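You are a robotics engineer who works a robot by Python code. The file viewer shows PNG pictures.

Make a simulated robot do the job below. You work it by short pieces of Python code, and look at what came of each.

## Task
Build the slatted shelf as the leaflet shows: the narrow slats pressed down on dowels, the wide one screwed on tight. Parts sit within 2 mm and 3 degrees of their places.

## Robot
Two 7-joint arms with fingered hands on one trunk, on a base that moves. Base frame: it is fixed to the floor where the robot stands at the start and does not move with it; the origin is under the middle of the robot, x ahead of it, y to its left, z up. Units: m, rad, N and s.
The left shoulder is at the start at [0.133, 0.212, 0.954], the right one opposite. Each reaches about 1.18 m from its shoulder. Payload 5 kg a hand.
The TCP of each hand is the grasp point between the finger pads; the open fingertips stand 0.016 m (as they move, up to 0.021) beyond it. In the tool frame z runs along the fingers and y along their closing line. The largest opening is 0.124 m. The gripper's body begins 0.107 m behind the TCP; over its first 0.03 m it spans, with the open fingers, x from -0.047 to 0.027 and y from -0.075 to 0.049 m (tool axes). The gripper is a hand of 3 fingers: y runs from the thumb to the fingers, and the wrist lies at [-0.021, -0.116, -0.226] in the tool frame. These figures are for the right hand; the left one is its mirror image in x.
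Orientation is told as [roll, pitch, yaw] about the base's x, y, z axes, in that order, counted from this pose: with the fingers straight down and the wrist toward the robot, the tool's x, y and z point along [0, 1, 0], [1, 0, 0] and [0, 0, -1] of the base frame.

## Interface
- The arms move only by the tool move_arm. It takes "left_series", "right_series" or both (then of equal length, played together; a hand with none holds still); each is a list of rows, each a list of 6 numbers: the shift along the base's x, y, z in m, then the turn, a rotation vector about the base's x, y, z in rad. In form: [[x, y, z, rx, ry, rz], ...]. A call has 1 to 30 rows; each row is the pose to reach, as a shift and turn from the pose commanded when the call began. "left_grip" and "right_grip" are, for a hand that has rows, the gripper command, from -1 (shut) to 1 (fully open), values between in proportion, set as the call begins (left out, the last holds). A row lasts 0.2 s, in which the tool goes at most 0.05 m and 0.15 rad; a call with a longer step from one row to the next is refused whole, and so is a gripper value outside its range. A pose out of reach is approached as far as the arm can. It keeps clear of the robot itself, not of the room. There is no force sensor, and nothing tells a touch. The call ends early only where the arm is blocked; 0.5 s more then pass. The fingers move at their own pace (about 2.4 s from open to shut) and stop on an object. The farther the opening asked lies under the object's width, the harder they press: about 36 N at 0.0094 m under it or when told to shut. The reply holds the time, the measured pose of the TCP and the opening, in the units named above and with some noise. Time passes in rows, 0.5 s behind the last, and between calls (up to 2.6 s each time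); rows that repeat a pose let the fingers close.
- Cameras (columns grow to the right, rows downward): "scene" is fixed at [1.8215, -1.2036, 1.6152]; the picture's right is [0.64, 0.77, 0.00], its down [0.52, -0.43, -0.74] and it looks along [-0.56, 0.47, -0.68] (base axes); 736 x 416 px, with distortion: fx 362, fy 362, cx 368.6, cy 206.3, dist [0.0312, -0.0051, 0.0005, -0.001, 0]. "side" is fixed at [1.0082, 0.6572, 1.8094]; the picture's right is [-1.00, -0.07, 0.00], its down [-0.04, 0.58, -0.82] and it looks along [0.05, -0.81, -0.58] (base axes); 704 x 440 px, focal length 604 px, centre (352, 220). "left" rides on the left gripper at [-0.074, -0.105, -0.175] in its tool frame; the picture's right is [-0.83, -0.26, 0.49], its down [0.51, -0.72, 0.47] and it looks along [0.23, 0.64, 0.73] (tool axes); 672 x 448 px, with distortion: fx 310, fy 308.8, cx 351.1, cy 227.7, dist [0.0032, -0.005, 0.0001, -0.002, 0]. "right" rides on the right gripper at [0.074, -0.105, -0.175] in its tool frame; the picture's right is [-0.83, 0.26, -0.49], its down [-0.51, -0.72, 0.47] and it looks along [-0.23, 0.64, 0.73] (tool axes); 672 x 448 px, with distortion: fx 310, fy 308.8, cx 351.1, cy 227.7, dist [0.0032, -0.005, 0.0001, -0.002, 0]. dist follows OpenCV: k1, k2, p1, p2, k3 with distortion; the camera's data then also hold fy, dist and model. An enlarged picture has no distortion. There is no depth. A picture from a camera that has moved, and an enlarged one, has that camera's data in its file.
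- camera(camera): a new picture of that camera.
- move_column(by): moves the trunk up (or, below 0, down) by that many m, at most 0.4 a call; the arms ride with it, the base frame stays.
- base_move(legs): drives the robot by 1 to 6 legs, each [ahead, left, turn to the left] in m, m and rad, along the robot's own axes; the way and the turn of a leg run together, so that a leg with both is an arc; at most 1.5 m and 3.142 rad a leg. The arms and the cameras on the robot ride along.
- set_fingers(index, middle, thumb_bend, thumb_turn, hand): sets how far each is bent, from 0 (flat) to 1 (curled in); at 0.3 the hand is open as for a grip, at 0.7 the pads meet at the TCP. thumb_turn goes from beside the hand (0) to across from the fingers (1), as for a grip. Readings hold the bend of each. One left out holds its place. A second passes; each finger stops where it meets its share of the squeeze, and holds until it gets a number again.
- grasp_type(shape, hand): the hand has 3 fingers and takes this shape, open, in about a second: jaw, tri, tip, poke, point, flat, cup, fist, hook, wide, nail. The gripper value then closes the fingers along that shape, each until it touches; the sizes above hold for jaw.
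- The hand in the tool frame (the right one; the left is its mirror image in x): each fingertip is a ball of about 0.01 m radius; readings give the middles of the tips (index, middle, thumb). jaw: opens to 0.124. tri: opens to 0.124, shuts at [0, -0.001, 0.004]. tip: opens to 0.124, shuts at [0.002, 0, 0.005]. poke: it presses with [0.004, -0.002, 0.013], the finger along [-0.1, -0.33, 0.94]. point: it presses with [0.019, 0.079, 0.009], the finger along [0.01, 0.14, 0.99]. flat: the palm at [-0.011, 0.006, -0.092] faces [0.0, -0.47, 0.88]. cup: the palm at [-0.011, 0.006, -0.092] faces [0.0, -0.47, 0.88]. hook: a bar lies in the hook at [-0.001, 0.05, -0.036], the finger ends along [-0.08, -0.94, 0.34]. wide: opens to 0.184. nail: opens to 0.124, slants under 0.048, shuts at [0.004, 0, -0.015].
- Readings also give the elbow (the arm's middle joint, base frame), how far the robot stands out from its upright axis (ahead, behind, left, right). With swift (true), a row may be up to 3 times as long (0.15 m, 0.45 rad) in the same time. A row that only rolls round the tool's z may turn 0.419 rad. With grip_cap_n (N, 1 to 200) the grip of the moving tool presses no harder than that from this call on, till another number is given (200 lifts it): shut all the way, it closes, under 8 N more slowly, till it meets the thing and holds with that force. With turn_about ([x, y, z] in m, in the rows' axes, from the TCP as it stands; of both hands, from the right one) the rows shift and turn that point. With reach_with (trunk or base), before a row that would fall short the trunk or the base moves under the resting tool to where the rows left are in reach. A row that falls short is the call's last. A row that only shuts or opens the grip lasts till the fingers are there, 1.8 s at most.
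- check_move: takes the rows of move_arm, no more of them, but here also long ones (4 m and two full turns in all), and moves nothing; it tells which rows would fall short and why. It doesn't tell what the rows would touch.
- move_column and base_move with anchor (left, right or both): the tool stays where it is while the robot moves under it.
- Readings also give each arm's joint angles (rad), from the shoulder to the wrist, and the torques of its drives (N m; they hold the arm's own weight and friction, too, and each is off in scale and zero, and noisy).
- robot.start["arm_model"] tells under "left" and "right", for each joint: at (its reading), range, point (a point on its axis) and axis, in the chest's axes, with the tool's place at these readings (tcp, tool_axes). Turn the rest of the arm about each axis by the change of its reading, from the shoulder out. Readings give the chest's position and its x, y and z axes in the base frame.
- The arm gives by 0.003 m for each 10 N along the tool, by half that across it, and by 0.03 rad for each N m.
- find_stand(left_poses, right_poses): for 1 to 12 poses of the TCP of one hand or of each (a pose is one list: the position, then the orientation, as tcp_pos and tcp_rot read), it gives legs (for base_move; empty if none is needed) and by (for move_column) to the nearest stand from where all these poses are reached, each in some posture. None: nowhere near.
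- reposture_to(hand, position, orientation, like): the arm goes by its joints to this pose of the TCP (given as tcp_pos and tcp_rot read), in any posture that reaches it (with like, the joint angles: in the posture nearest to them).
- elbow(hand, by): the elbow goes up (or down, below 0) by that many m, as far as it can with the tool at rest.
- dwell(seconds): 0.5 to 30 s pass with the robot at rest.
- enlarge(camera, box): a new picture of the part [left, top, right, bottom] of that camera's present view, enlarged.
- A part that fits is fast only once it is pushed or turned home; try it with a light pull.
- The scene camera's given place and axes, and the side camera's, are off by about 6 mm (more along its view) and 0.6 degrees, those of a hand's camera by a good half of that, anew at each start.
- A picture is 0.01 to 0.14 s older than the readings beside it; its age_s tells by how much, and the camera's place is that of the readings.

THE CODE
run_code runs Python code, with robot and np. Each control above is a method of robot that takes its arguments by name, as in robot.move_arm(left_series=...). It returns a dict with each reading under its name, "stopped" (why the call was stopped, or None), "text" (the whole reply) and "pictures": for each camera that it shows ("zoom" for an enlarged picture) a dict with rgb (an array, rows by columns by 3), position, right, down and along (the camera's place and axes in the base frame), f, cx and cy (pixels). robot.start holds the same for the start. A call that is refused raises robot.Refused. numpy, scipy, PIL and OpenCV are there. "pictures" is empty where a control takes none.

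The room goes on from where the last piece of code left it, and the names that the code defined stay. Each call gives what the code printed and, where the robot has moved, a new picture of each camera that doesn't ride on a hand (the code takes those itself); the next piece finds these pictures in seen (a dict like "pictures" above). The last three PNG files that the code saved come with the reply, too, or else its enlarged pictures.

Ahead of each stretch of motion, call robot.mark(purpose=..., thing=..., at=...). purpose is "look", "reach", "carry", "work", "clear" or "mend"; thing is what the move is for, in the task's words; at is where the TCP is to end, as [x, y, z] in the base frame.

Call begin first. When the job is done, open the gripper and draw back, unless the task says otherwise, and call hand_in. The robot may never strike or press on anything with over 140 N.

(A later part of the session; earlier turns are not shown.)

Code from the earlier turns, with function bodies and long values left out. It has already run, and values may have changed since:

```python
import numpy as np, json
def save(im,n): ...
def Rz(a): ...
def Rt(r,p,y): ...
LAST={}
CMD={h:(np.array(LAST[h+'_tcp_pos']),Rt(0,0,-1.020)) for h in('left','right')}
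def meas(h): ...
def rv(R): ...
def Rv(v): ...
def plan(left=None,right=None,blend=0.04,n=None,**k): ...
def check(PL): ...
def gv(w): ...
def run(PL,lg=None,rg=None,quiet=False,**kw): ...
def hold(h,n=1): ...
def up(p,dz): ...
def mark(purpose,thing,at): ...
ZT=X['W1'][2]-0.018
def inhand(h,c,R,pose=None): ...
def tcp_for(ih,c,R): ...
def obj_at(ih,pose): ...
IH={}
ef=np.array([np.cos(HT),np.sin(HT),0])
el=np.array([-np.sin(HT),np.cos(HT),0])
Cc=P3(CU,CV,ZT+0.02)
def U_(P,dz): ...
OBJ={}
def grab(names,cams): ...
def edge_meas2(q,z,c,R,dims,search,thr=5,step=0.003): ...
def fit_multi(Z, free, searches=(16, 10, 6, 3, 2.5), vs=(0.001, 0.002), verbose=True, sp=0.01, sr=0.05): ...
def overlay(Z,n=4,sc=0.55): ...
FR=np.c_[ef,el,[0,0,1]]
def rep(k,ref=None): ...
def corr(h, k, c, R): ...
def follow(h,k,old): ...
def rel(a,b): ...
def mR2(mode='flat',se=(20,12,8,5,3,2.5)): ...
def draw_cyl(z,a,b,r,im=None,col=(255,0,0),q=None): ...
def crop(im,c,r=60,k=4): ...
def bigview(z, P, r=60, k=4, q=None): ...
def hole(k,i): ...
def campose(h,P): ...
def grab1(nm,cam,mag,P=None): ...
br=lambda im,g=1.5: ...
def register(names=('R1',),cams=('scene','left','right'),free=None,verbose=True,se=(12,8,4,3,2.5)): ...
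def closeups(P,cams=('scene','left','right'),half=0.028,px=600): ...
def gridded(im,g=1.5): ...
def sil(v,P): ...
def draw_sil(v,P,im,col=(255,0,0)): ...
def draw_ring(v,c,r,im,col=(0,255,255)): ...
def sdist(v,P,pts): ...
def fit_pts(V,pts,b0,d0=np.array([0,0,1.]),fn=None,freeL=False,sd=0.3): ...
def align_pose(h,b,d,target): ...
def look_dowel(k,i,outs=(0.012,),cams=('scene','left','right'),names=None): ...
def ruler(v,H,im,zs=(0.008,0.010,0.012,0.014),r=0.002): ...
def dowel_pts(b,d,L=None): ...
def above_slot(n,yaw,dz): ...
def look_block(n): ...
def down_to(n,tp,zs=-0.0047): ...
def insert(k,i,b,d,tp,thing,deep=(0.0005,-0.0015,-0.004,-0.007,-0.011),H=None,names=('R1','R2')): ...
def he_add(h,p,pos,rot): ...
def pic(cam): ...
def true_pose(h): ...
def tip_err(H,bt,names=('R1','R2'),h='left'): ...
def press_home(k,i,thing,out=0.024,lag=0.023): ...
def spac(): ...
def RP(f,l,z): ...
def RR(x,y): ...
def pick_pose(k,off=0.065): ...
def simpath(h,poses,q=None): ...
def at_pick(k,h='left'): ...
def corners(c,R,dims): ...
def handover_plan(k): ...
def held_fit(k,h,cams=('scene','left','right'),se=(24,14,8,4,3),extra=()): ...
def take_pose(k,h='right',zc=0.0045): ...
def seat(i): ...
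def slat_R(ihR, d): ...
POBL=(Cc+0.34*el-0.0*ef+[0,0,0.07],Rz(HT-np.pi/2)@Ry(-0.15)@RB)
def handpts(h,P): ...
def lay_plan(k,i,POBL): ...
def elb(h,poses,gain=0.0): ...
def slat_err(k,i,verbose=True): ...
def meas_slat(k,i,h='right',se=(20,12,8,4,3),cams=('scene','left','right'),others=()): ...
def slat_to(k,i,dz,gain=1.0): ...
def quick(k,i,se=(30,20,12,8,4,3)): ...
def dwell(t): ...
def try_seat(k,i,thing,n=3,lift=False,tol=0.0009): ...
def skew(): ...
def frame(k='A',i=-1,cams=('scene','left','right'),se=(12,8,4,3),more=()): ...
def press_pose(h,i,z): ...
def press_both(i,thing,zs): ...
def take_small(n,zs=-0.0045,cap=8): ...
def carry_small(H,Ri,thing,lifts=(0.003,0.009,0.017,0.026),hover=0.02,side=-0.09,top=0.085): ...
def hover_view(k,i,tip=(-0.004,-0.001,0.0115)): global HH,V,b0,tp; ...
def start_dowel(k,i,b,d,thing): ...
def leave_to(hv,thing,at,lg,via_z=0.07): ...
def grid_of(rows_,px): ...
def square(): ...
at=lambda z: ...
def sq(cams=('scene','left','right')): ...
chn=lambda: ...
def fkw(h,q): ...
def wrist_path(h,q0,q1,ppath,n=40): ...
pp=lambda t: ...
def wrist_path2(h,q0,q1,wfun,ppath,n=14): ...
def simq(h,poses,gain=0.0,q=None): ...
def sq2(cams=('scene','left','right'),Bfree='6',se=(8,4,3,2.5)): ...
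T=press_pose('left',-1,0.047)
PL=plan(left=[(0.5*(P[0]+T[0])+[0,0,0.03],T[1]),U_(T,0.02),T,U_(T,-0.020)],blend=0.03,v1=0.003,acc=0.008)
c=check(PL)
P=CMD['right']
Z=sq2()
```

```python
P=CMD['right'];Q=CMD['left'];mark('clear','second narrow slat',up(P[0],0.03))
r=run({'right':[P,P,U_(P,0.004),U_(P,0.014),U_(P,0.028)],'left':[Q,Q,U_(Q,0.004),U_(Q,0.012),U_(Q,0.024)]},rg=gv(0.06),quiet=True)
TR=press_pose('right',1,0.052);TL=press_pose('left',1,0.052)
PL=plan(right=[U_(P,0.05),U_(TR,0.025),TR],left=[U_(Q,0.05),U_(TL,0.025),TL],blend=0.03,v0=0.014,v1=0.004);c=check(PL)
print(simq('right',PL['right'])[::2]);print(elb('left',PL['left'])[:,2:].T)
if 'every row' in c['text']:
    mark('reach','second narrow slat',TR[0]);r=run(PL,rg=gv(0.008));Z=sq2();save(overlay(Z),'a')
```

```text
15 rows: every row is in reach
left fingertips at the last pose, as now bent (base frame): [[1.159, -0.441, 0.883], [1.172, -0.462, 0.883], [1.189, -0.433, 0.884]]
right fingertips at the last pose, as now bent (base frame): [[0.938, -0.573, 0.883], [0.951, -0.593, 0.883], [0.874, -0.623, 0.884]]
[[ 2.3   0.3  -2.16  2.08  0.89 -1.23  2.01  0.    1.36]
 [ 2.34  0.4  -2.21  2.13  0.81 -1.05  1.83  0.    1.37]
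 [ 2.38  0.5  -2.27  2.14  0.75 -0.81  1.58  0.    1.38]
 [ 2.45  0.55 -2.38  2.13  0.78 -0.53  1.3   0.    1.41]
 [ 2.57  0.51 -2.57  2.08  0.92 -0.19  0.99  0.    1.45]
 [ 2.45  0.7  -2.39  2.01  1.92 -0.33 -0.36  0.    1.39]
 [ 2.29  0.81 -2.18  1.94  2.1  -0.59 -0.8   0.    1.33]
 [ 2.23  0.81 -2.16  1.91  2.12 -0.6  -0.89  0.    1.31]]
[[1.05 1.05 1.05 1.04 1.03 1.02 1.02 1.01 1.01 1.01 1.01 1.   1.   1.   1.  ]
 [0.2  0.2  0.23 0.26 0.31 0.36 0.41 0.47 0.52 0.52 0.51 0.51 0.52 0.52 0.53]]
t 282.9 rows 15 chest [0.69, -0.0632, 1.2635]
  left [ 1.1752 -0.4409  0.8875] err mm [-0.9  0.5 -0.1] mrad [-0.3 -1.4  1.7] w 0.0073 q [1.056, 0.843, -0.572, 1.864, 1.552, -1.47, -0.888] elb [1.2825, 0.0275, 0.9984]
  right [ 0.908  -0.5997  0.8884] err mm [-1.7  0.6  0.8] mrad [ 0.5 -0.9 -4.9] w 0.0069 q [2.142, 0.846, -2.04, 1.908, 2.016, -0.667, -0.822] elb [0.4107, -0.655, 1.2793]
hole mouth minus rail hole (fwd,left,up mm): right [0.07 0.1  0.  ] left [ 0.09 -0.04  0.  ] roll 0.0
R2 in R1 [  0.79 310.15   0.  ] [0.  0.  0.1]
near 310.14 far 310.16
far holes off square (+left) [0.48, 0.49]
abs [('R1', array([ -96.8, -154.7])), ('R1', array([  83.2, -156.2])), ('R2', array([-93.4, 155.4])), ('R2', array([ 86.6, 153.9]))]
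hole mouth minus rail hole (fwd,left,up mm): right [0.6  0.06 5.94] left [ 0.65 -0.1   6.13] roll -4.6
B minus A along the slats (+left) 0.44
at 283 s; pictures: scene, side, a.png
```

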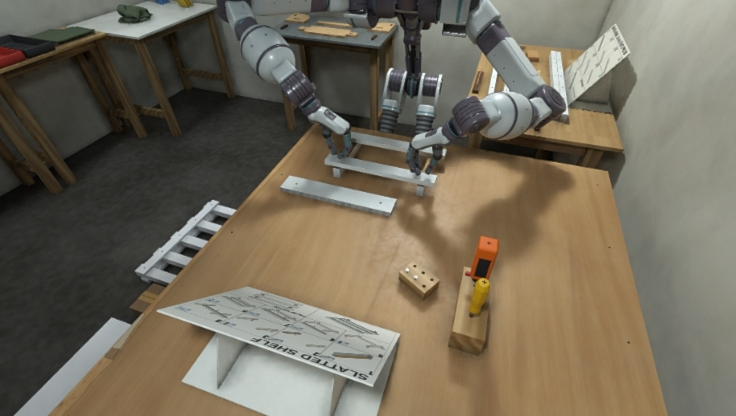

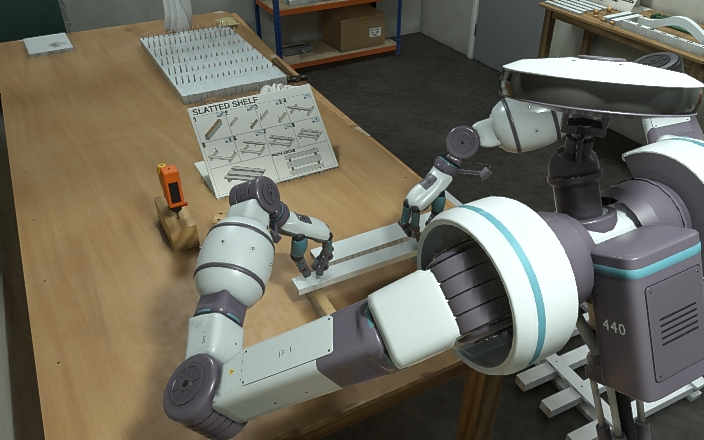

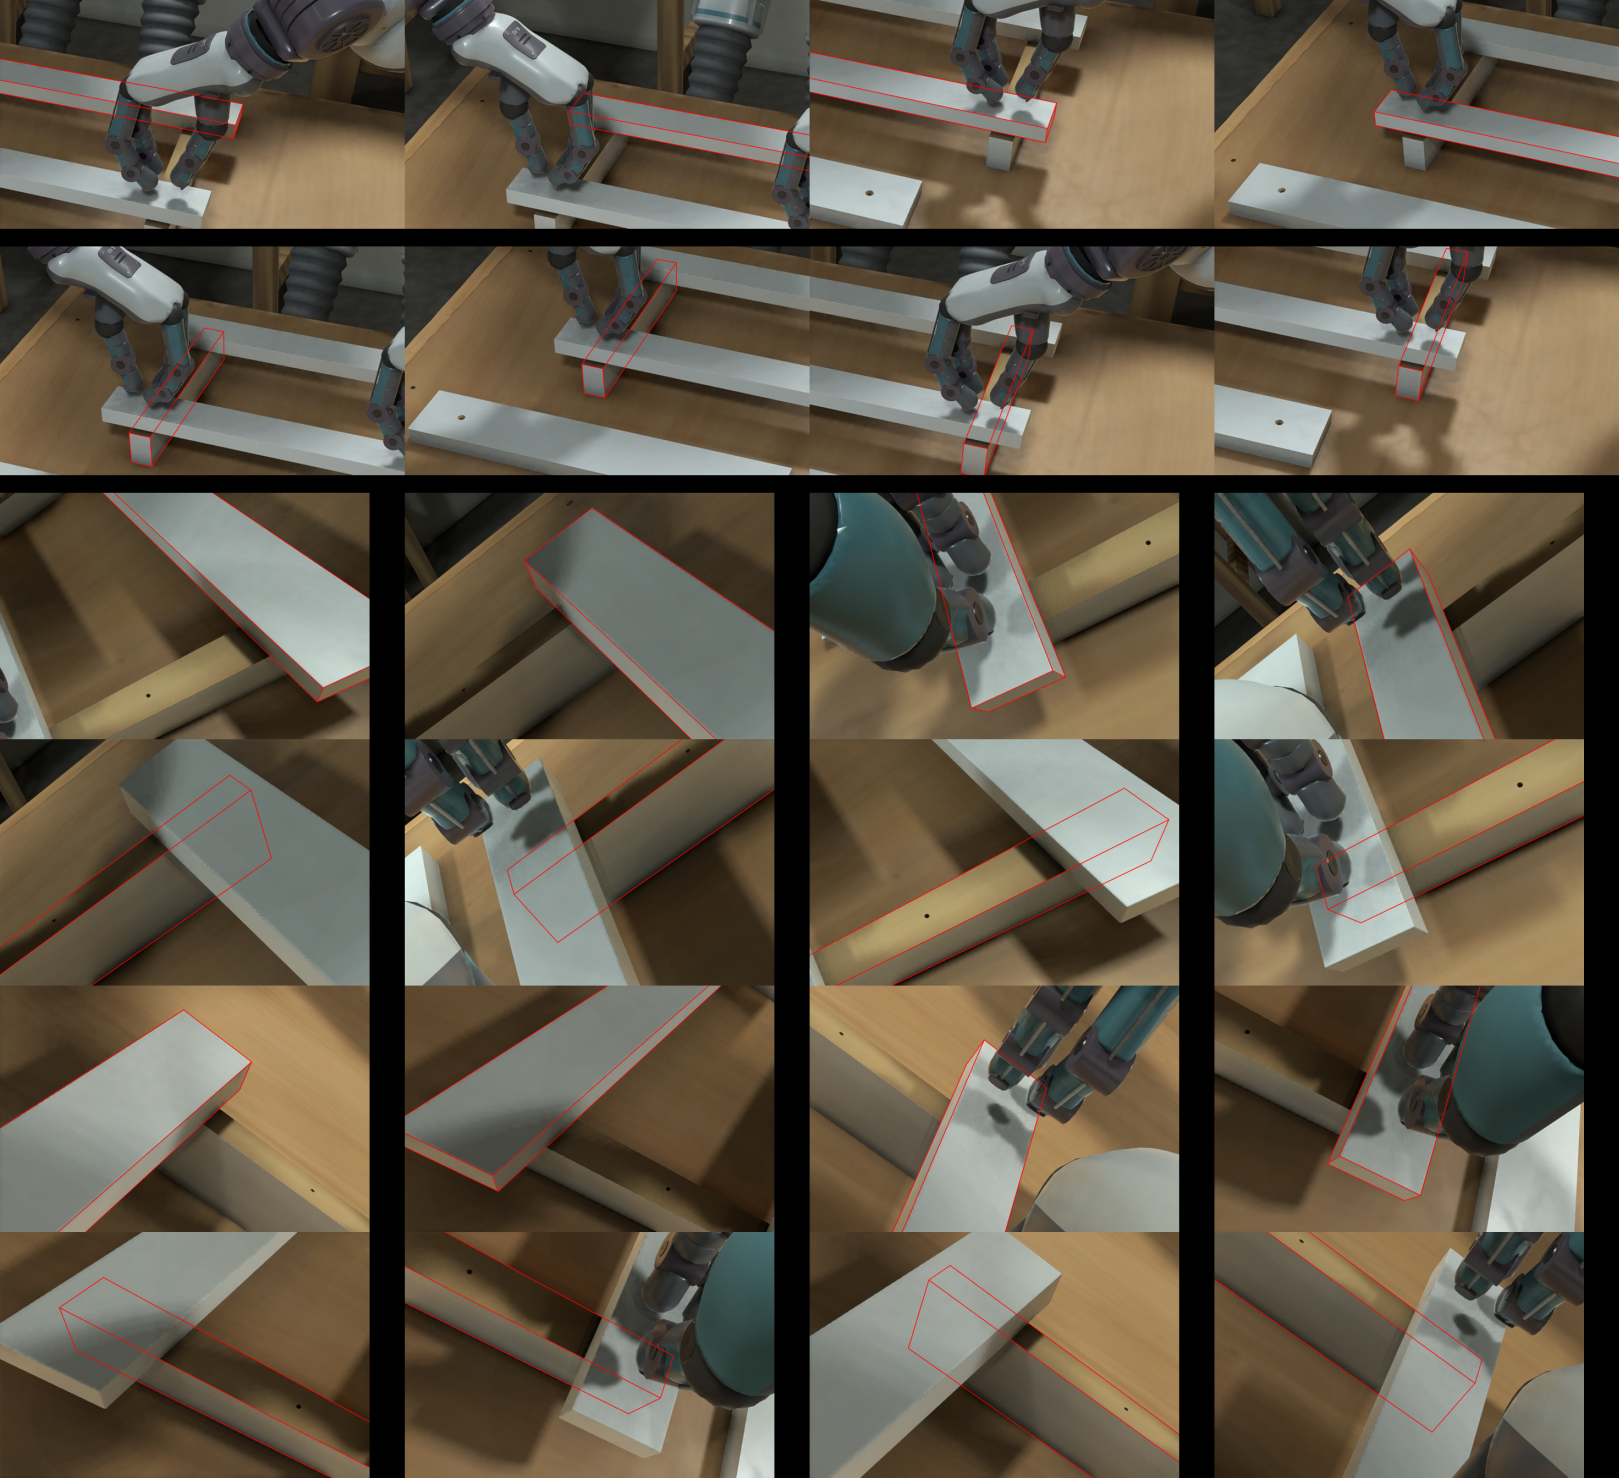

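```python
r=press_both(1,'second narrow slat',(0.046,0.041,0.037,0.033,0.029,0.025,0.021,0.019))
c,d=seat(1);OBJ['B']['c']=up(c,0.001)
Z,off=frame('B',1,se=(16,10,6,4,3));Z=sq2()
for h,k in(('right','R1'),('left','R2')):
    tp=true_pose(h);print(h,'tcp vs cmd',(FR.T@(tp[0]-CMD[h][0])*1000).round(1),'tcp over hole',(FR.T@(tp[0]-hole(k,1))*1000).round(1))
rows_=[]
for k in('R1','R2'):
    V=closeups(hole(k,1)+0.022*ef,('scene',),half=0.035,px=450)+closeups(hole(k,1)-0.022*ef,('left','right'),half=0.035,px=450);rows_.append([br(v['rgb'],1.3) for v in V])
save(grid_of(rows_,450),'a')
```

```text
t 284.9 rows 8 chest [0.687, -0.0608, 1.2627]
  right [ 0.9117 -0.5983  0.8682] err mm [ 0.9  0.7 14.6] mrad [-6.9  1.7 -7.9] w 0.0078 q [2.124, 0.826, -2.056, 1.89, 2.002, -0.641, -0.824] elb [0.4205, -0.6581, 1.2686]
  left [ 1.176  -0.4396  0.8684] err mm [-0.6  1.6 14.8] mrad [  0.1 -11.7   2.7] w 0.0083 q [1.042, 0.836, -0.583, 1.847, 1.531, -1.456, -0.913] elb [1.2804, 0.0296, 0.993]
hole mouth minus rail hole (fwd,left,up mm): right [-0.22  0.18 -0.68] left [-0.52 -0.08 -0.48] roll -1.2
R2 in R1 [  0.91 310.26   0.  ] [0. 0. 0.]
near 310.26 far 310.26
far holes off square (mm, +left) [0.36 0.36]
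hole mouth minus rail hole (fwd,left,up mm): right [0.17 0.11 0.  ] left [ 0.01 -0.03  0.  ] roll 0.0
R2 in R1 [  0.74 310.12   0.  ] [ 0.   0.  -0.2]
near 310.14 far 310.10
far holes off square (+left) [0.34, 0.31]
abs [('R1', array([ -96.5, -154.7])), ('R1', array([  83.5, -156.2])), ('R2', array([-93.2, 155.4])), ('R2', array([ 86.8, 153.9]))]
hole mouth minus rail hole (fwd,left,up mm): right [0.57 0.03 0.23] left [ 0.55 -0.08  0.21] roll -4.5
B minus A along the slats (+left) 0.27
right tcp vs cmd [ 0.5 -1.1 15.9] tcp over hole [-1.9  0.4 33.9]
left tcp vs cmd [-1.6 -0.2 15.7] tcp over hole [-3.2  0.3 33.7]
at 285 s; pictures: scene, side, a.png
```

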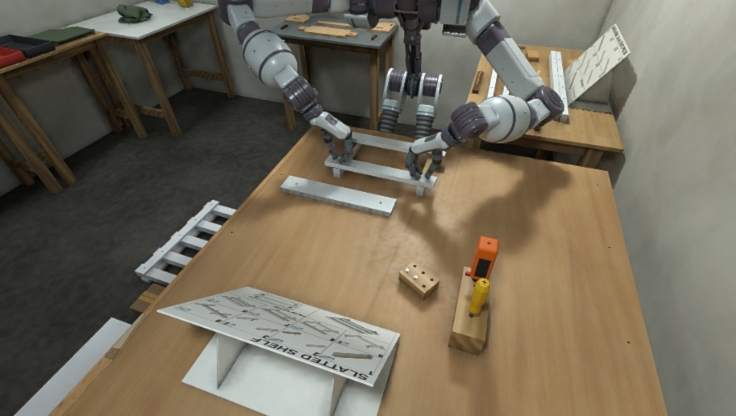

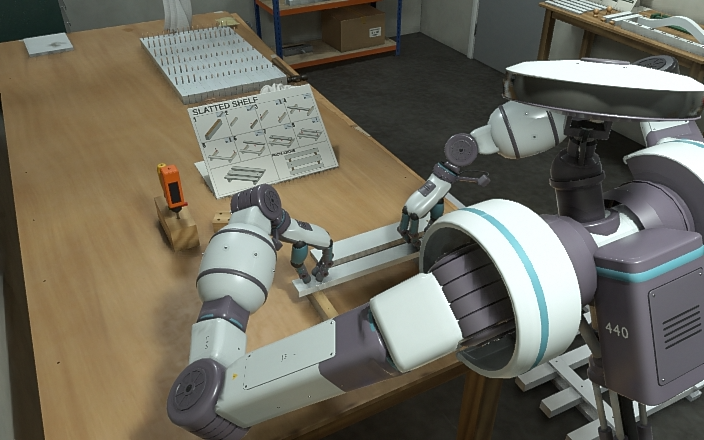

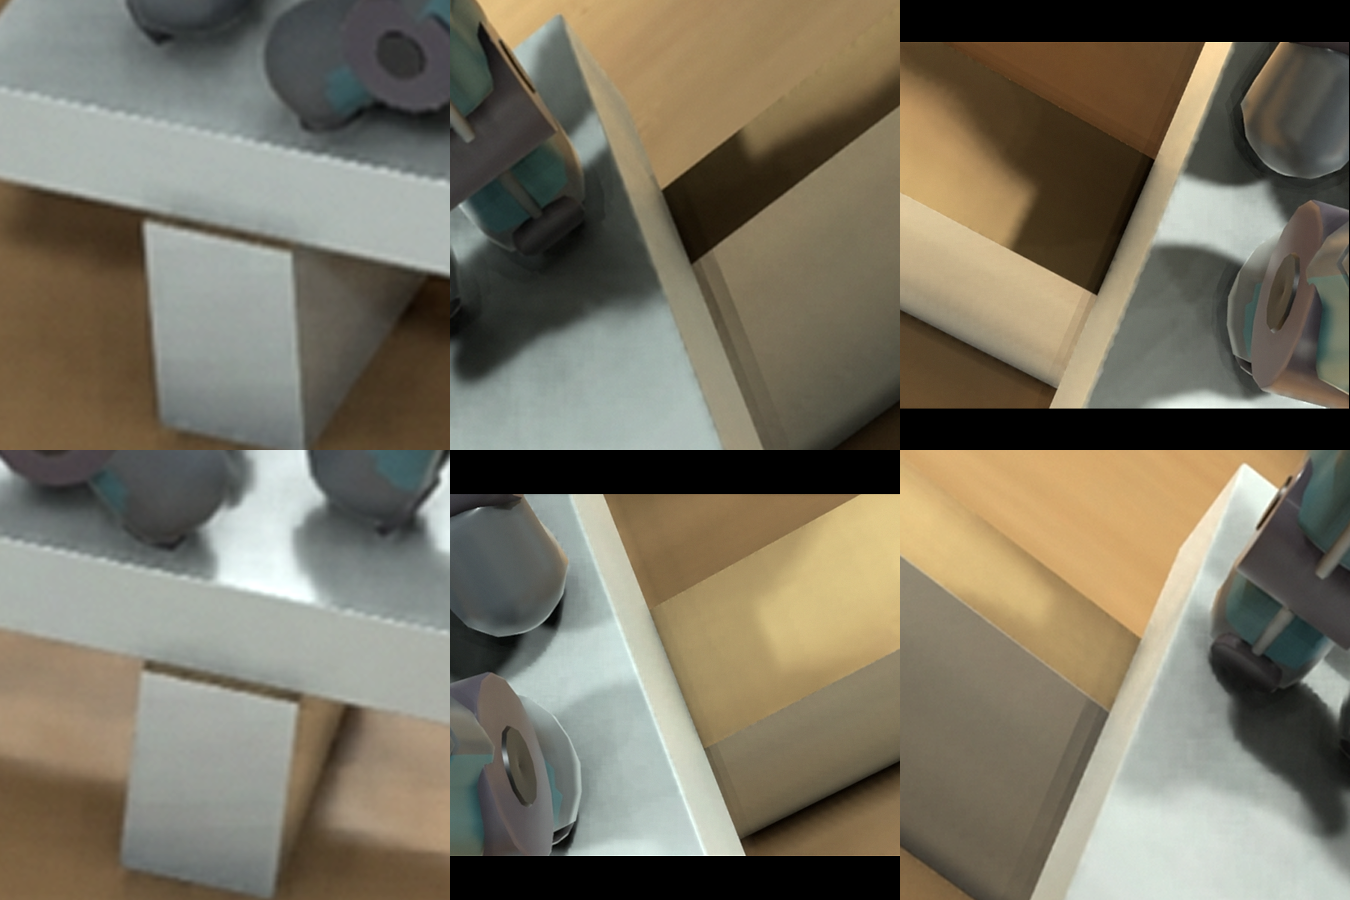

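```python
Z=grab(['W'],['scene']);fit_multi(Z,{'W':'flat'},searches=(8,4,3));o=OBJ['W'];print((FR.T@(o['c']-Cc)).round(4),(FR.T@o['R'][:,0]).round(4))
def pickW():
    o=OBJ['W'];ax=o['R'][:,0]*np.sign(o['R'][:,0]@el);R=Rt(0,0,np.arctan2(ax[1],ax[0])-np.pi/2)
    return np.r_[(o['c']-R@np.array([-0.002,0,0]))[:2],ZT+0.0172],R
T=pickW();P=CMD['right'];Q=CMD['left'];POBL3=(Cc+FR@np.array([0.07,0.33,0.07]),POBL[1])
fr=[U_(P,s_) for s_ in(0.008,0.017,0.028)];fl=[U_(Q,s_) for s_ in(0.008,0.017,0.028)];CMD['right']=fr[-1];CMD['left']=fl[-1]
rot=rv(T[1]@P[1].T)
PL=plan(right=[(up(P[0],0.07)+0.02*ef,Rv(0.15*rot)@P[1]),U_(T,0.085),U_(T,0.035)],left=[U_(Q,0.06),U_(POBL3,0.02),POBL3],blend=0.04,v0=0.012,v1=0.006)
CMD['right']=P;CMD['left']=Q;PL['right']=fr+PL['right'];PL['left']=fl+PL['left'];c=check(PL)
print(simq('right',PL['right'])[::2]);print(elb('left',PL['left'])[:,2:].T)
```

```text
W moved [-0.1 -0.1  0.   0.   0.  -0.3] sd [ 0.06  0.05 10.   50.   50.    0.35]
  [('sc', 'W', 300, 300), ('sc', 'W', 306, 309)]
[ 0.2106 -0.1106 -0.011 ] [0.0004 1.     0.    ]
18 rows: every row is in reach
left fingertips at the last pose, as now bent (base frame): [[1.302, -0.336, 0.883], [1.314, -0.358, 0.883], [1.332, -0.329, 0.88]]
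right fingertips at the last pose, as now bent (base frame): [[1.031, -0.693, 0.843], [1.011, -0.705, 0.843], [1.008, -0.673, 0.844]]
[[ 2.11  0.82 -2.05  1.88  2.01 -0.64 -0.85  0.    1.27]
 [ 2.13  0.83 -2.04  1.89  2.02 -0.66 -0.83  0.    1.28]
 [ 2.21  0.84 -2.08  1.92  1.96 -0.6  -0.64  0.    1.3 ]
 [ 2.33  0.79 -2.22  1.95  1.76 -0.46 -0.19  0.    1.34]
 [ 2.41  0.7  -2.34  1.97  1.33 -0.39  0.5   0.    1.38]
 [ 2.33  0.7  -2.23  1.97  1.02 -0.58  0.98  0.    1.35]
 [ 2.26  0.66 -2.15  1.95  0.89 -0.78  1.29  0.    1.33]
 [ 2.21  0.59 -2.1   1.9   0.86 -0.97  1.54  0.    1.32]
 [ 2.15  0.54 -2.1   1.85  0.81 -1.03  1.66  0.    1.29]]
[[0.99 0.99 1.   1.   1.   1.01 1.01 1.02 1.02 1.02 1.03 1.03 1.04 1.04 1.04 1.04 1.04 1.04]
 [0.56 0.55 0.53 0.53 0.52 0.51 0.51 0.51 0.51 0.51 0.51 0.51 0.5  0.49 0.49 0.49 0.5  0.5 ]]
at 285 s; pictures: scene, side, 2615_zoom.png, 2616_zoom.png
```

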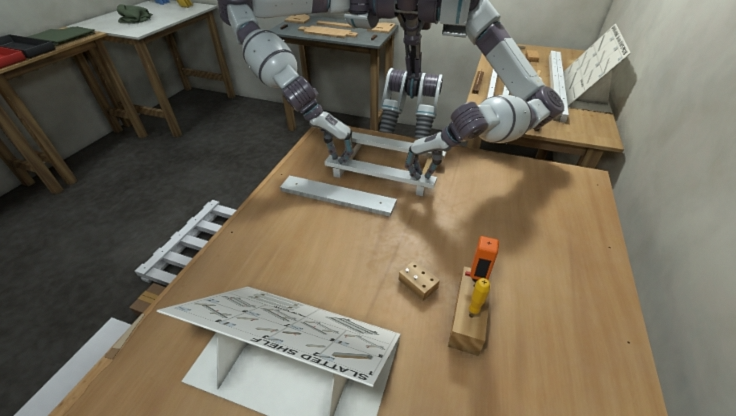

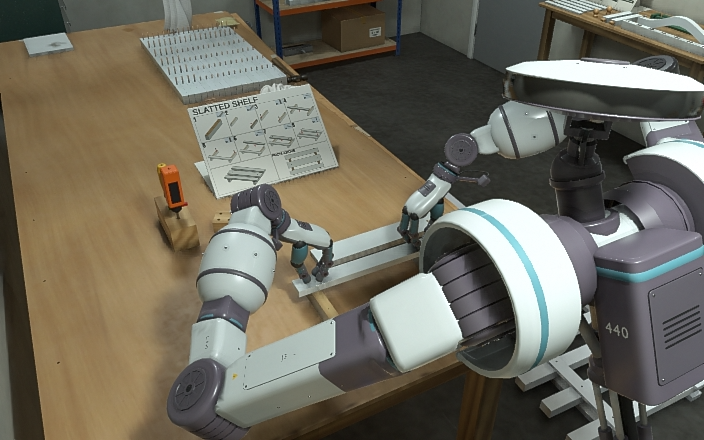

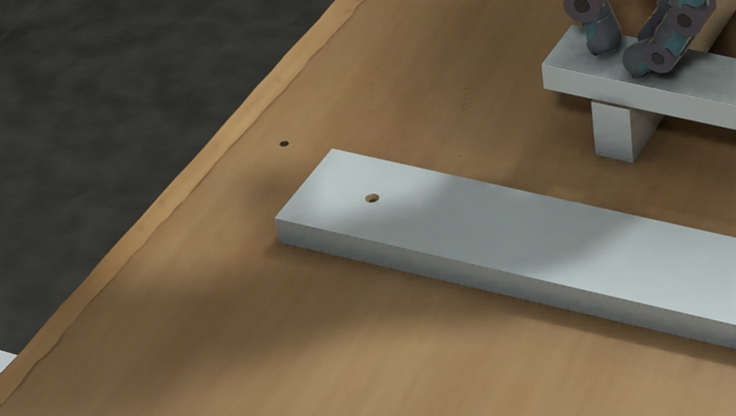

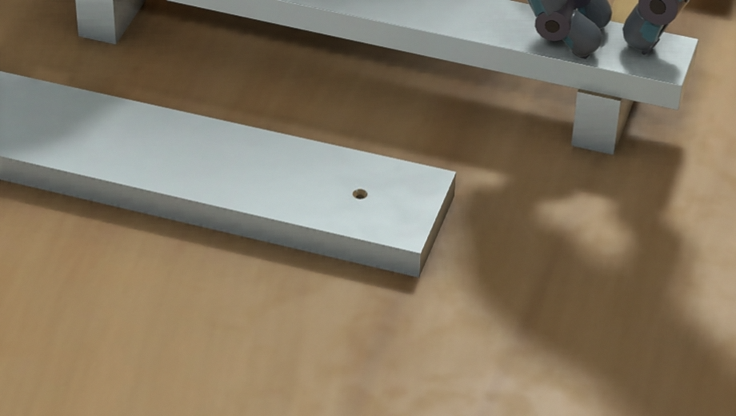

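```python
mark('reach','wide slat',T[0])
run({h:PL[h][:3] for h in PL},quiet=True);r=run({h:PL[h][3:] for h in PL},rg=gv(0.09))
Z=sq2(('scene','left','right'),Bfree='6')
tp,Z=at_pick('W','right');save(overlay(Z),'a')
```

```text
t 289.6 rows 15 chest [0.6897, -0.0635, 1.2633]
  left [ 1.3186 -0.3367  0.8871] err mm [ 0.1 -0.   1.5] mrad [-1.3  3.9  3.5] w 0.0076 q [0.862, 1.044, -0.339, 1.665, 1.869, -1.503, -1.283] elb [1.2987, 0.1347, 1.0379]
  right [ 1.0183 -0.6853  0.8484] err mm [0.6 0.2 0.6] mrad [1.7 1.  0.3] w 0.0931 q [2.026, 0.586, -1.974, 1.848, 0.754, -1.096, 1.59] elb [0.5357, -0.6686, 1.2448]
hole mouth minus rail hole (fwd,left,up mm): right [0.35 0.15 0.  ] left [0.28 0.11 0.  ] roll 0.0
R2 in R1 [  1.01 310.01   0.  ] [ 0.   0.  -0.3]
near 310.05 far 309.98
far holes off square (+left) [0.54, 0.48]
abs [('R1', array([ -97. , -154.8])), ('R1', array([  83. , -156.2])), ('R2', array([-93.5, 155.3])), ('R2', array([ 86.4, 153.8]))]
hole mouth minus rail hole (fwd,left,up mm): right [ 0.99 -0.02  0.05] left [ 1.38 -0.01  0.69] roll -3.0
B minus A along the slats (+left) 0.36
W moved [ 0.   0.1 -0.  -0.   0.  -0.1] sd [ 0.06  0.05 10.   50.   50.    0.35]
 view right [ 0.4  0.5 -0.4  1.2 -1.5  0.6]
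  [('sc', 'W', 270, 281), ('sc', 'W', 278, 290), ('ri', 'W', 156, 156), ('ri', 'W', 158, 158)]
tcp vs cmd [-0.   0.3  0.2] [1.3 2.4 0.8] obj in tool [-2.   0.3 43.4]
at 290 s; pictures: scene, side, a.png
```

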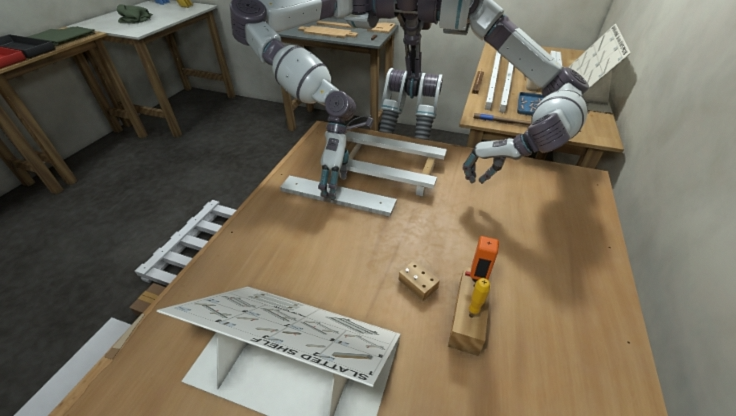

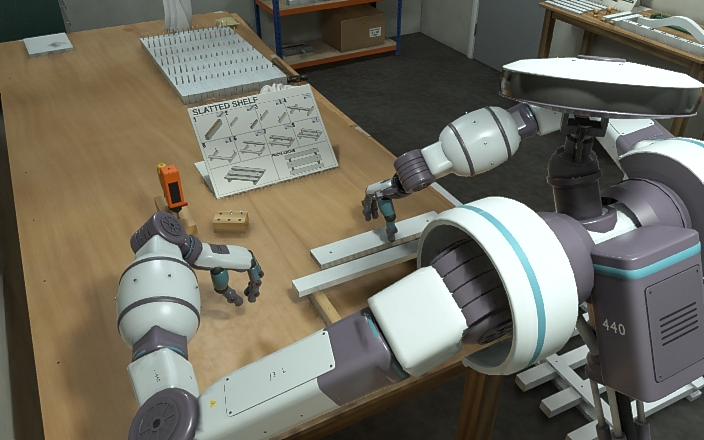

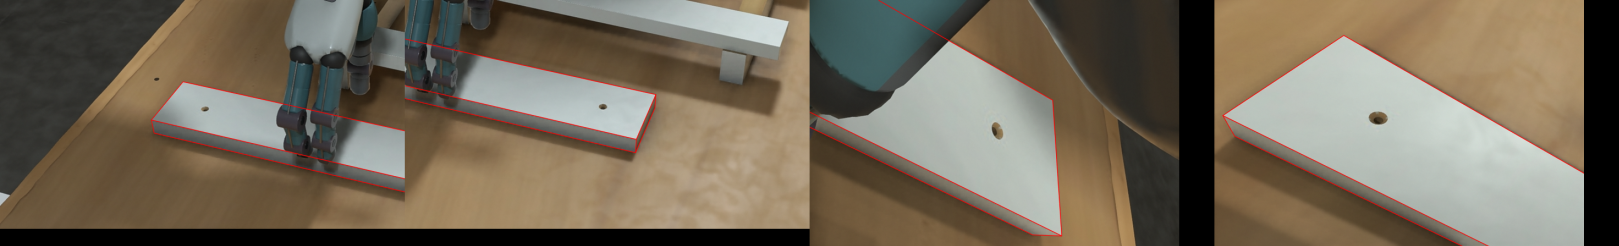

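```python
T=pickW();T=U_(T,-0.002)
r=run(plan(right=[T],v0=0.01,v1=0.003,acc=0.005),quiet=True)
r=run(hold('right'),rg=gv(0.063));print(r['right_fingertips'])
tp,Z=at_pick('W','right');IH['right']=inhand('right',OBJ['W']['c'],OBJ['W']['R'],tp);print((IH['right'][0]*1000).round(1),IH['right'][1].round(3))
c,d=seat(0);TW=tcp_for(IH['right'],up(c,0.010),slat_R(IH['right'][1],d));print((FR.T@TW[1]).round(3),FR.T@(TW[0]-Cc))
P=CMD['right'];PL=plan(right=[U_(P,0.085),U_(TW,0.04),U_(TW,0.022)],blend=0.03,v0=0.008,v1=0.006);check(PL)
for pose in PL['right']:
    c_,R=obj_at(IH['right'],pose);print((FR.T@(c_-Cc)).round(3),end=' ')
```

```text
t 292.3 rows 1 chest [0.69, -0.0653, 1.2615]
  right [ 1.0174 -0.6849  0.8116] err mm [-0.3  0.5  0.8] mrad [1.7 1.  0.4] w 0.0623 q [1.986, 0.572, -1.991, 1.82, 0.702, -1.073, 1.618] elb [0.5421, -0.6708, 1.221]
[[0.0084, 0.0397, 0.0048], [-0.0153, 0.0407, 0.0055], [0.0, -0.0435, 0.0042]]
W moved [-0.8  1.5  0.   0.   0.  -0.7] sd [ 0.06  0.05 10.   50.   50.    0.35]
 view right [-0.6  0.5  1.2  1.1  0.3  2.1]
  [('sc', 'W', 242, 252), ('sc', 'W', 252, 264), ('ri', 'W', 147, 150), ('ri', 'W', 150, 150)]
tcp vs cmd [-0.1  1.1 -0. ] [0.5 0.5 2.7] obj in tool [-2.4 -0.7  6.2]
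[-2.4 -0.7  6.2] [[ 1.     0.003 -0.   ]
 [ 0.003 -1.    -0.001]
 [-0.     0.001 -1.   ]]
[[ 0.008  1.    -0.001]
 [ 1.    -0.008 -0.   ]
 [-0.    -0.001 -1.   ]] [-0.0046  0.0019  0.0452]
10 rows: every row is in reach
right fingertips at the last pose, as now bent (base frame): [[1.026, -0.475, 0.878], [1.007, -0.487, 0.878], [0.976, -0.407, 0.879]]
[ 0.21  -0.111  0.003] [ 0.21  -0.111  0.029] [ 0.204 -0.108  0.065] [ 0.167 -0.089  0.075] [ 0.127 -0.068  0.076] [ 0.087 -0.048  0.077] [ 0.047 -0.028  0.078] [ 0.016 -0.011  0.078] [-0.004 -0.001  0.073] [-0.005 -0.     0.061]
at 292 s; pictures: scene, side, 2648_zoom.png, 2650_zoom.png, 2651_zoom.png
```

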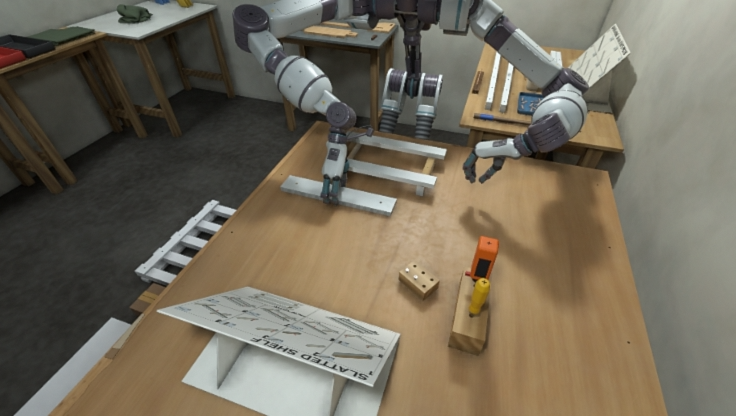

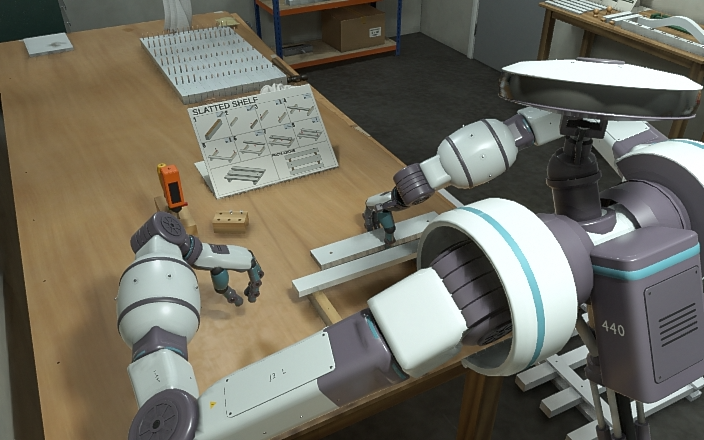

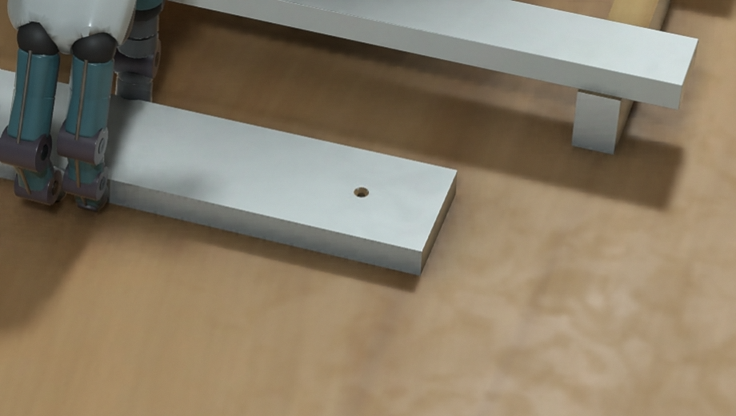

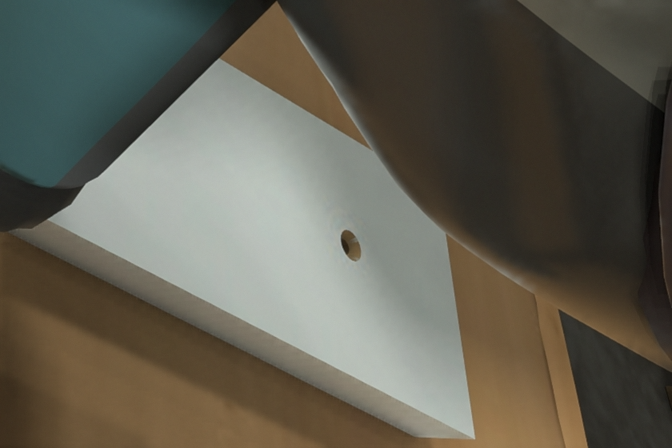

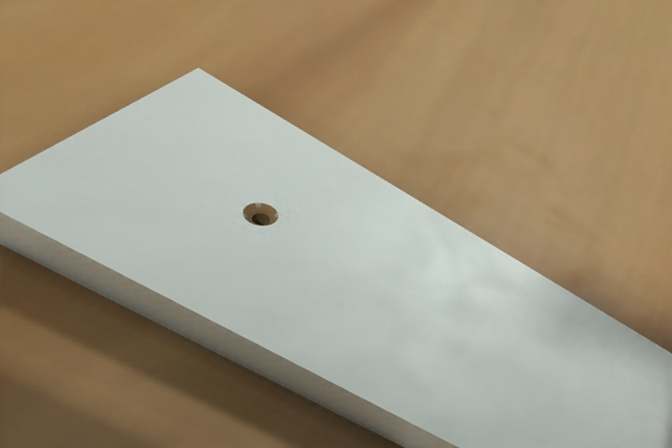

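```python
mark('carry','wide slat',up(TW[0],-0.01))
r=run({'right':PL['right'][:3]},quiet=True)
Z=held_fit('W','right',cams=('scene','right'),se=(16,10,6,4,3));print(r['right_width'])
tilt=abs(OBJ['W']['R'][2,0]);print('tilt',tilt)
if tilt<0.04:
    TW=tcp_for(IH['right'],up(c,0.008),slat_R(IH['right'][1],d))
    PL=plan(right=[(up(CMD['right'][0],0.012)-0.02*ef+0.01*el,CMD['right'][1]),U_(TW,0.042),TW],blend=0.03,v0=0.012,v1=0.004);check(PL)
    r=run(PL);Z,e=meas_slat('W',0);print(IH['right'][0]*1000,IH['right'][1].round(3))
save(overlay(Z),'a')
```

```text
W moved [  0.    0.9  -1.3  15.1 -32.8   4.8] sd [0.39 0.31 0.39 0.99 1.09 1.08]
 view right [ 0.8  1.  -1.  -1.1  2.4 -0.7]
  [('sc', 'W', 218, 230), ('sc', 'W', 255, 267), ('ri', 'W', 151, 154), ('ri', 'W', 149, 149)]
in right [-2.5 -2.3  6.6] [ 0.999 -0.001 -0.033] [-0.033 -0.004 -0.999]
0.065
tilt 0.03602040423363375
9 rows: every row is in reach
right fingertips at the last pose, as now bent (base frame): [[1.028, -0.475, 0.854], [1.007, -0.488, 0.855], [0.976, -0.406, 0.856]]
t 295.8 rows 9 chest [0.6898, -0.0647, 1.2636]
  right [ 0.9991 -0.4462  0.8595] err mm [-1.8 -0.7  0.4] mrad [0.8 3.4 0.7] w 0.0643 q [2.005, 0.372, -1.981, 2.227, 0.709, -1.539, 2.011] elb [0.638, -0.6547, 1.2334]
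W moved [ 0.6 -0.3 -1.  -3.3 19.6 -6. ] sd [0.1  0.08 0.06 0.81 0.56 0.5 ]
R1 moved [ 0.3 -0.3 -0.   0.  -0.  -1.2] sd [ 0.12  0.14 10.   50.   50.    1.29]
R2 moved [ 0.  -0.1  0.   0.   0.  -0.4] sd [ 0.12  0.17 10.   50.   50.    0.69]
 view left [-0.2  0.7  1.6 -1.2  1.6 -0.4]
 view right [ 0.8  0.  -0.1  0.2 -1.8  1.1]
  [('sc', 'W', 230, 237), ('sc', 'W', 234, 240), ('sc', 'R1', 85, 95), ('sc', 'R1', 81, 91), ('sc', 'R2', 68, 74), ('sc', 'R2', 73, 90), ('le', 'W', 181, 184), ('le', 'W', 202, 203), ('le', 'R1', 18, 29), ('le', 'R1', 24, 44), ('le', 'R2', 51, 71), ('le', 'R2', 48, 58), ('ri', 'W', 144, 145), ('ri', 'W', 152, 152), ('ri', 'R1', 14, 15), ('ri', 'R2', 25, 26), ('ri', 'R2', 10, 14)]
near 309.89 far 309.98
hole mouth minus rail hole (fwd,left,up mm): right [-1.1  -1.74 10.67] left [ 0.88 -1.77  4.14] roll 9.9
[-2.2516 -2.1699  7.0936] [[ 1.     0.005 -0.014]
 [ 0.005 -1.     0.005]
 [-0.014 -0.005 -1.   ]]
at 296 s; pictures: scene, side, a.png
```

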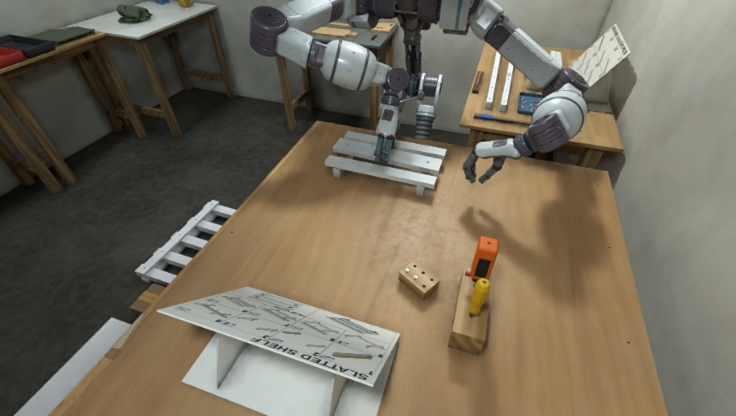

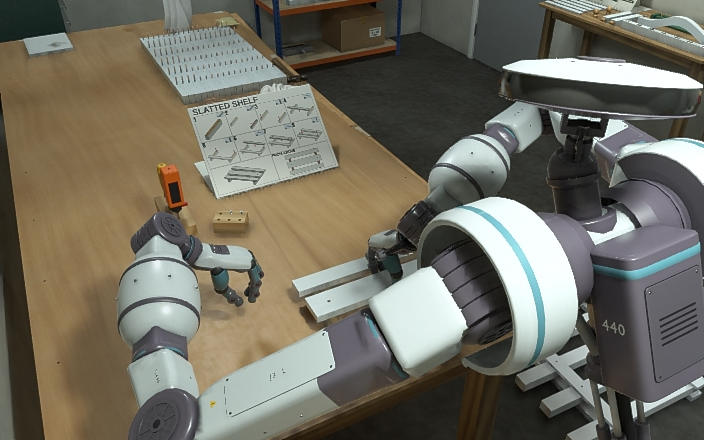

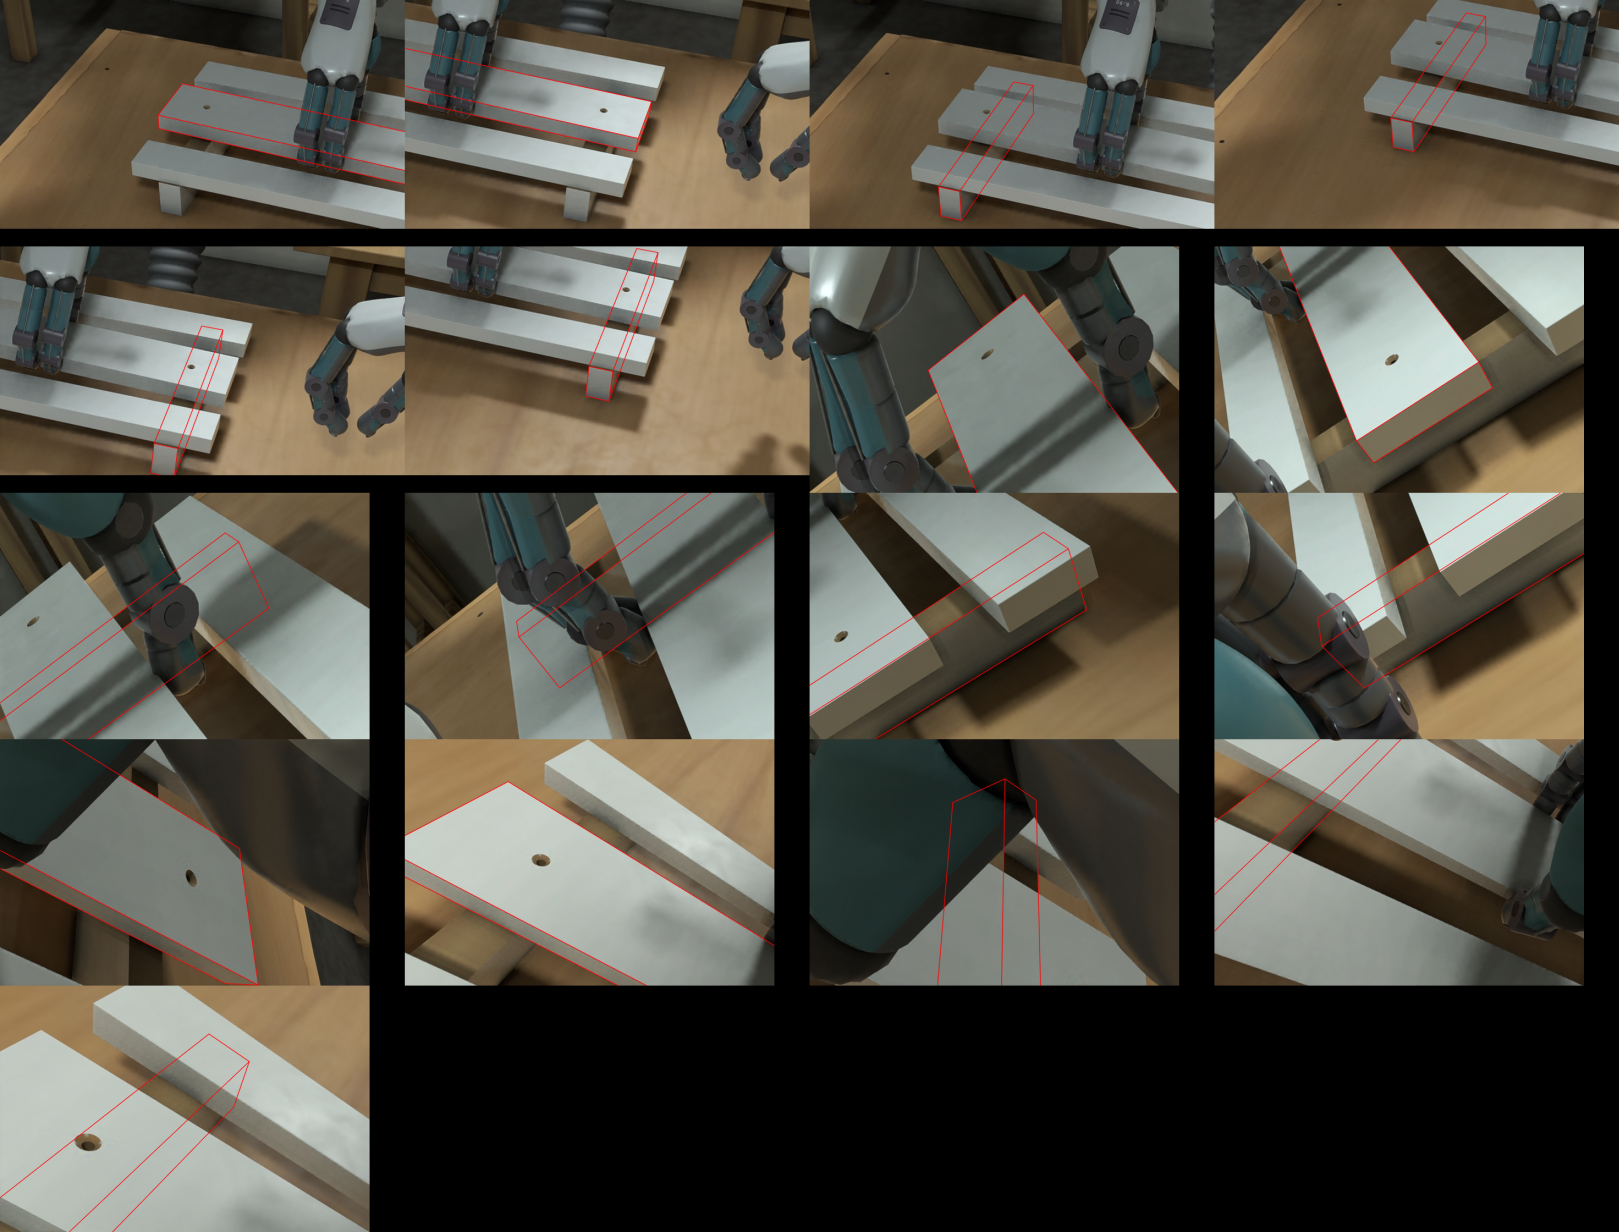

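```python
OBJ['B']['c'][2]=OBJ['A']['c'][2]
def slat_hole(k,sg,z=0.0):
    o=OBJ[k];ax=o['R'][:,0]*np.sign(o['R'][:,0]@el);n=o['R'][:,2]*np.sign(o['R'][2,2]);return o['c']+sg*0.155*ax+z*n
def pilot(sg):
    a=(slat_hole('A',sg,-0.009)+slat_hole('B',sg,-0.009))/2;b_=hole('R1' if sg<0 else 'R2',0);return (2*a+b_)/3,a,b_
def measW(mode='6',h='right',cams=('scene','left','right'),se=(20,12,8,4,3)):
    if h:
        OBJ['W']['c'],OBJ['W']['R']=obj_at(IH[h],meas(h))
    if mode=='flat': OBJ['W']['c'][2]=OBJ['A']['c'][2]
    Z=grab(['W','A','B'],list(cams));fit_multi(Z,{'W':mode},searches=se,verbose=False)
    Z+=grab(['R1','R2'],['scene']);fit_multi(Z,{'W':mode,'A':'flat','B':'flat','R1':'flat','R2':'flat'},searches=(6,4,3,2.5),verbose=False)
    if h: IH[h]=inhand(h,OBJ['W']['c'],OBJ['W']['R'],true_pose(h))
    e=[FR.T@(slat_hole('W',sg,-0.009)-pilot(sg)[0]) for sg in(-1,1)]
    A_,B_=OBJ['A'],OBJ['B'];d=A_['R'][:,0]*np.sign(A_['R'][:,0]@el)
    print('W hole minus pilot (fwd,left,up): right',(e[0]*1000).round(2),'left',(e[1]*1000).round(2),'| slats vs rails',[(FR.T@(pilot(sg)[1]-pilot(sg)[2])*1000).round(2)[:2] for sg in(-1,1)],'B-A',round(1000*float((B_['c']-A_['c'])@d),2),round(1000*float(np.linalg.norm(B_['c']-A_['c'])),2))
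    return Z,e
def W_to(dz):
    a,b_=pilot(-1)[0],pilot(1)[0];d=(b_-a)/np.linalg.norm(b_-a);c=up((a+b_)/2,0.009+dz);o=OBJ['W'];x=d*np.sign(o['R'][:,0]@d);z=np.array([0,0,1.])*np.sign(o['R'][2,2]);return corr('right','W',c,np.c_[x,np.cross(z,x),z])
Z,e=measW()
r=run({'right':[W_to(0.004),W_to(0.0015)]},quiet=True);Z,e=measW();save(np.zeros((10,10,3),np.uint8),'a')
```

```text
W hole minus pilot (fwd,left,up): right [-1.25 -1.54 10.61] left [ 0.54 -1.6   4.39] | slats vs rails [array([0.49, 0.05]), array([0.56, 0.12])] B-A 0.09 179.74
W hole minus pilot (fwd,left,up): right [0.63 0.48 1.3 ] left [1.54 0.48 1.22] | slats vs rails [array([ 0.89, -0.02]), array([0.24, 0.  ])] B-A 0.01 179.83
at 297 s; pictures: scene, side, a.png
```

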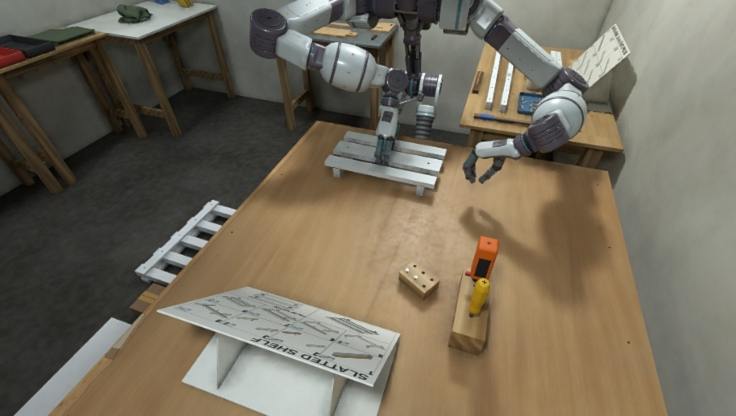

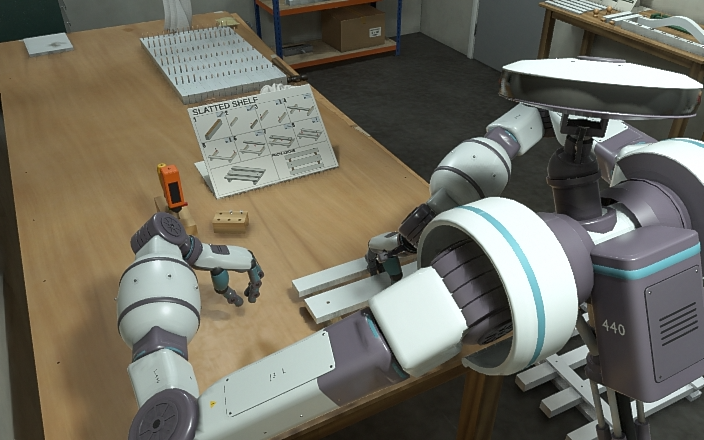

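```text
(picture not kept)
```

```python
def pilot(sg):
    a=(slat_hole('A',sg,-0.009)+slat_hole('B',sg,-0.009))/2;b_=hole('R1' if sg<0 else 'R2',0);return a,a,b_
r=run({'right':[W_to(0.0008),W_to(-0.0008)]});Z,e=measW();Z,e=measW('flat');save(np.zeros((10,10,3),np.uint8),'a')
```

```text
t 297.6 rows 2 chest [0.6899, -0.0647, 1.2636]
  right [ 0.9997 -0.4449  0.8531] err mm [-1.5 -0.4  2. ] mrad [-0.3 -2.8 -1.8] w 0.0641 q [1.988, 0.382, -1.99, 2.232, 0.661, -1.524, 2.021] elb [0.6338, -0.6555, 1.2218]
W hole minus pilot (fwd,left,up): right [ 0.58 -0.58  0.2 ] left [-2.36 -0.57  0.14] | slats vs rails [array([0.44, 0.05]), array([0.5 , 0.06])] B-A 0.14 179.86
W hole minus pilot (fwd,left,up): right [ 0.52 -0.65  0.  ] left [-2.34 -0.63  0.  ] | slats vs rails [array([0.48, 0.12]), array([0.4 , 0.08])] B-A -0.06 179.79
at 298 s; pictures: scene, side, a.png
```

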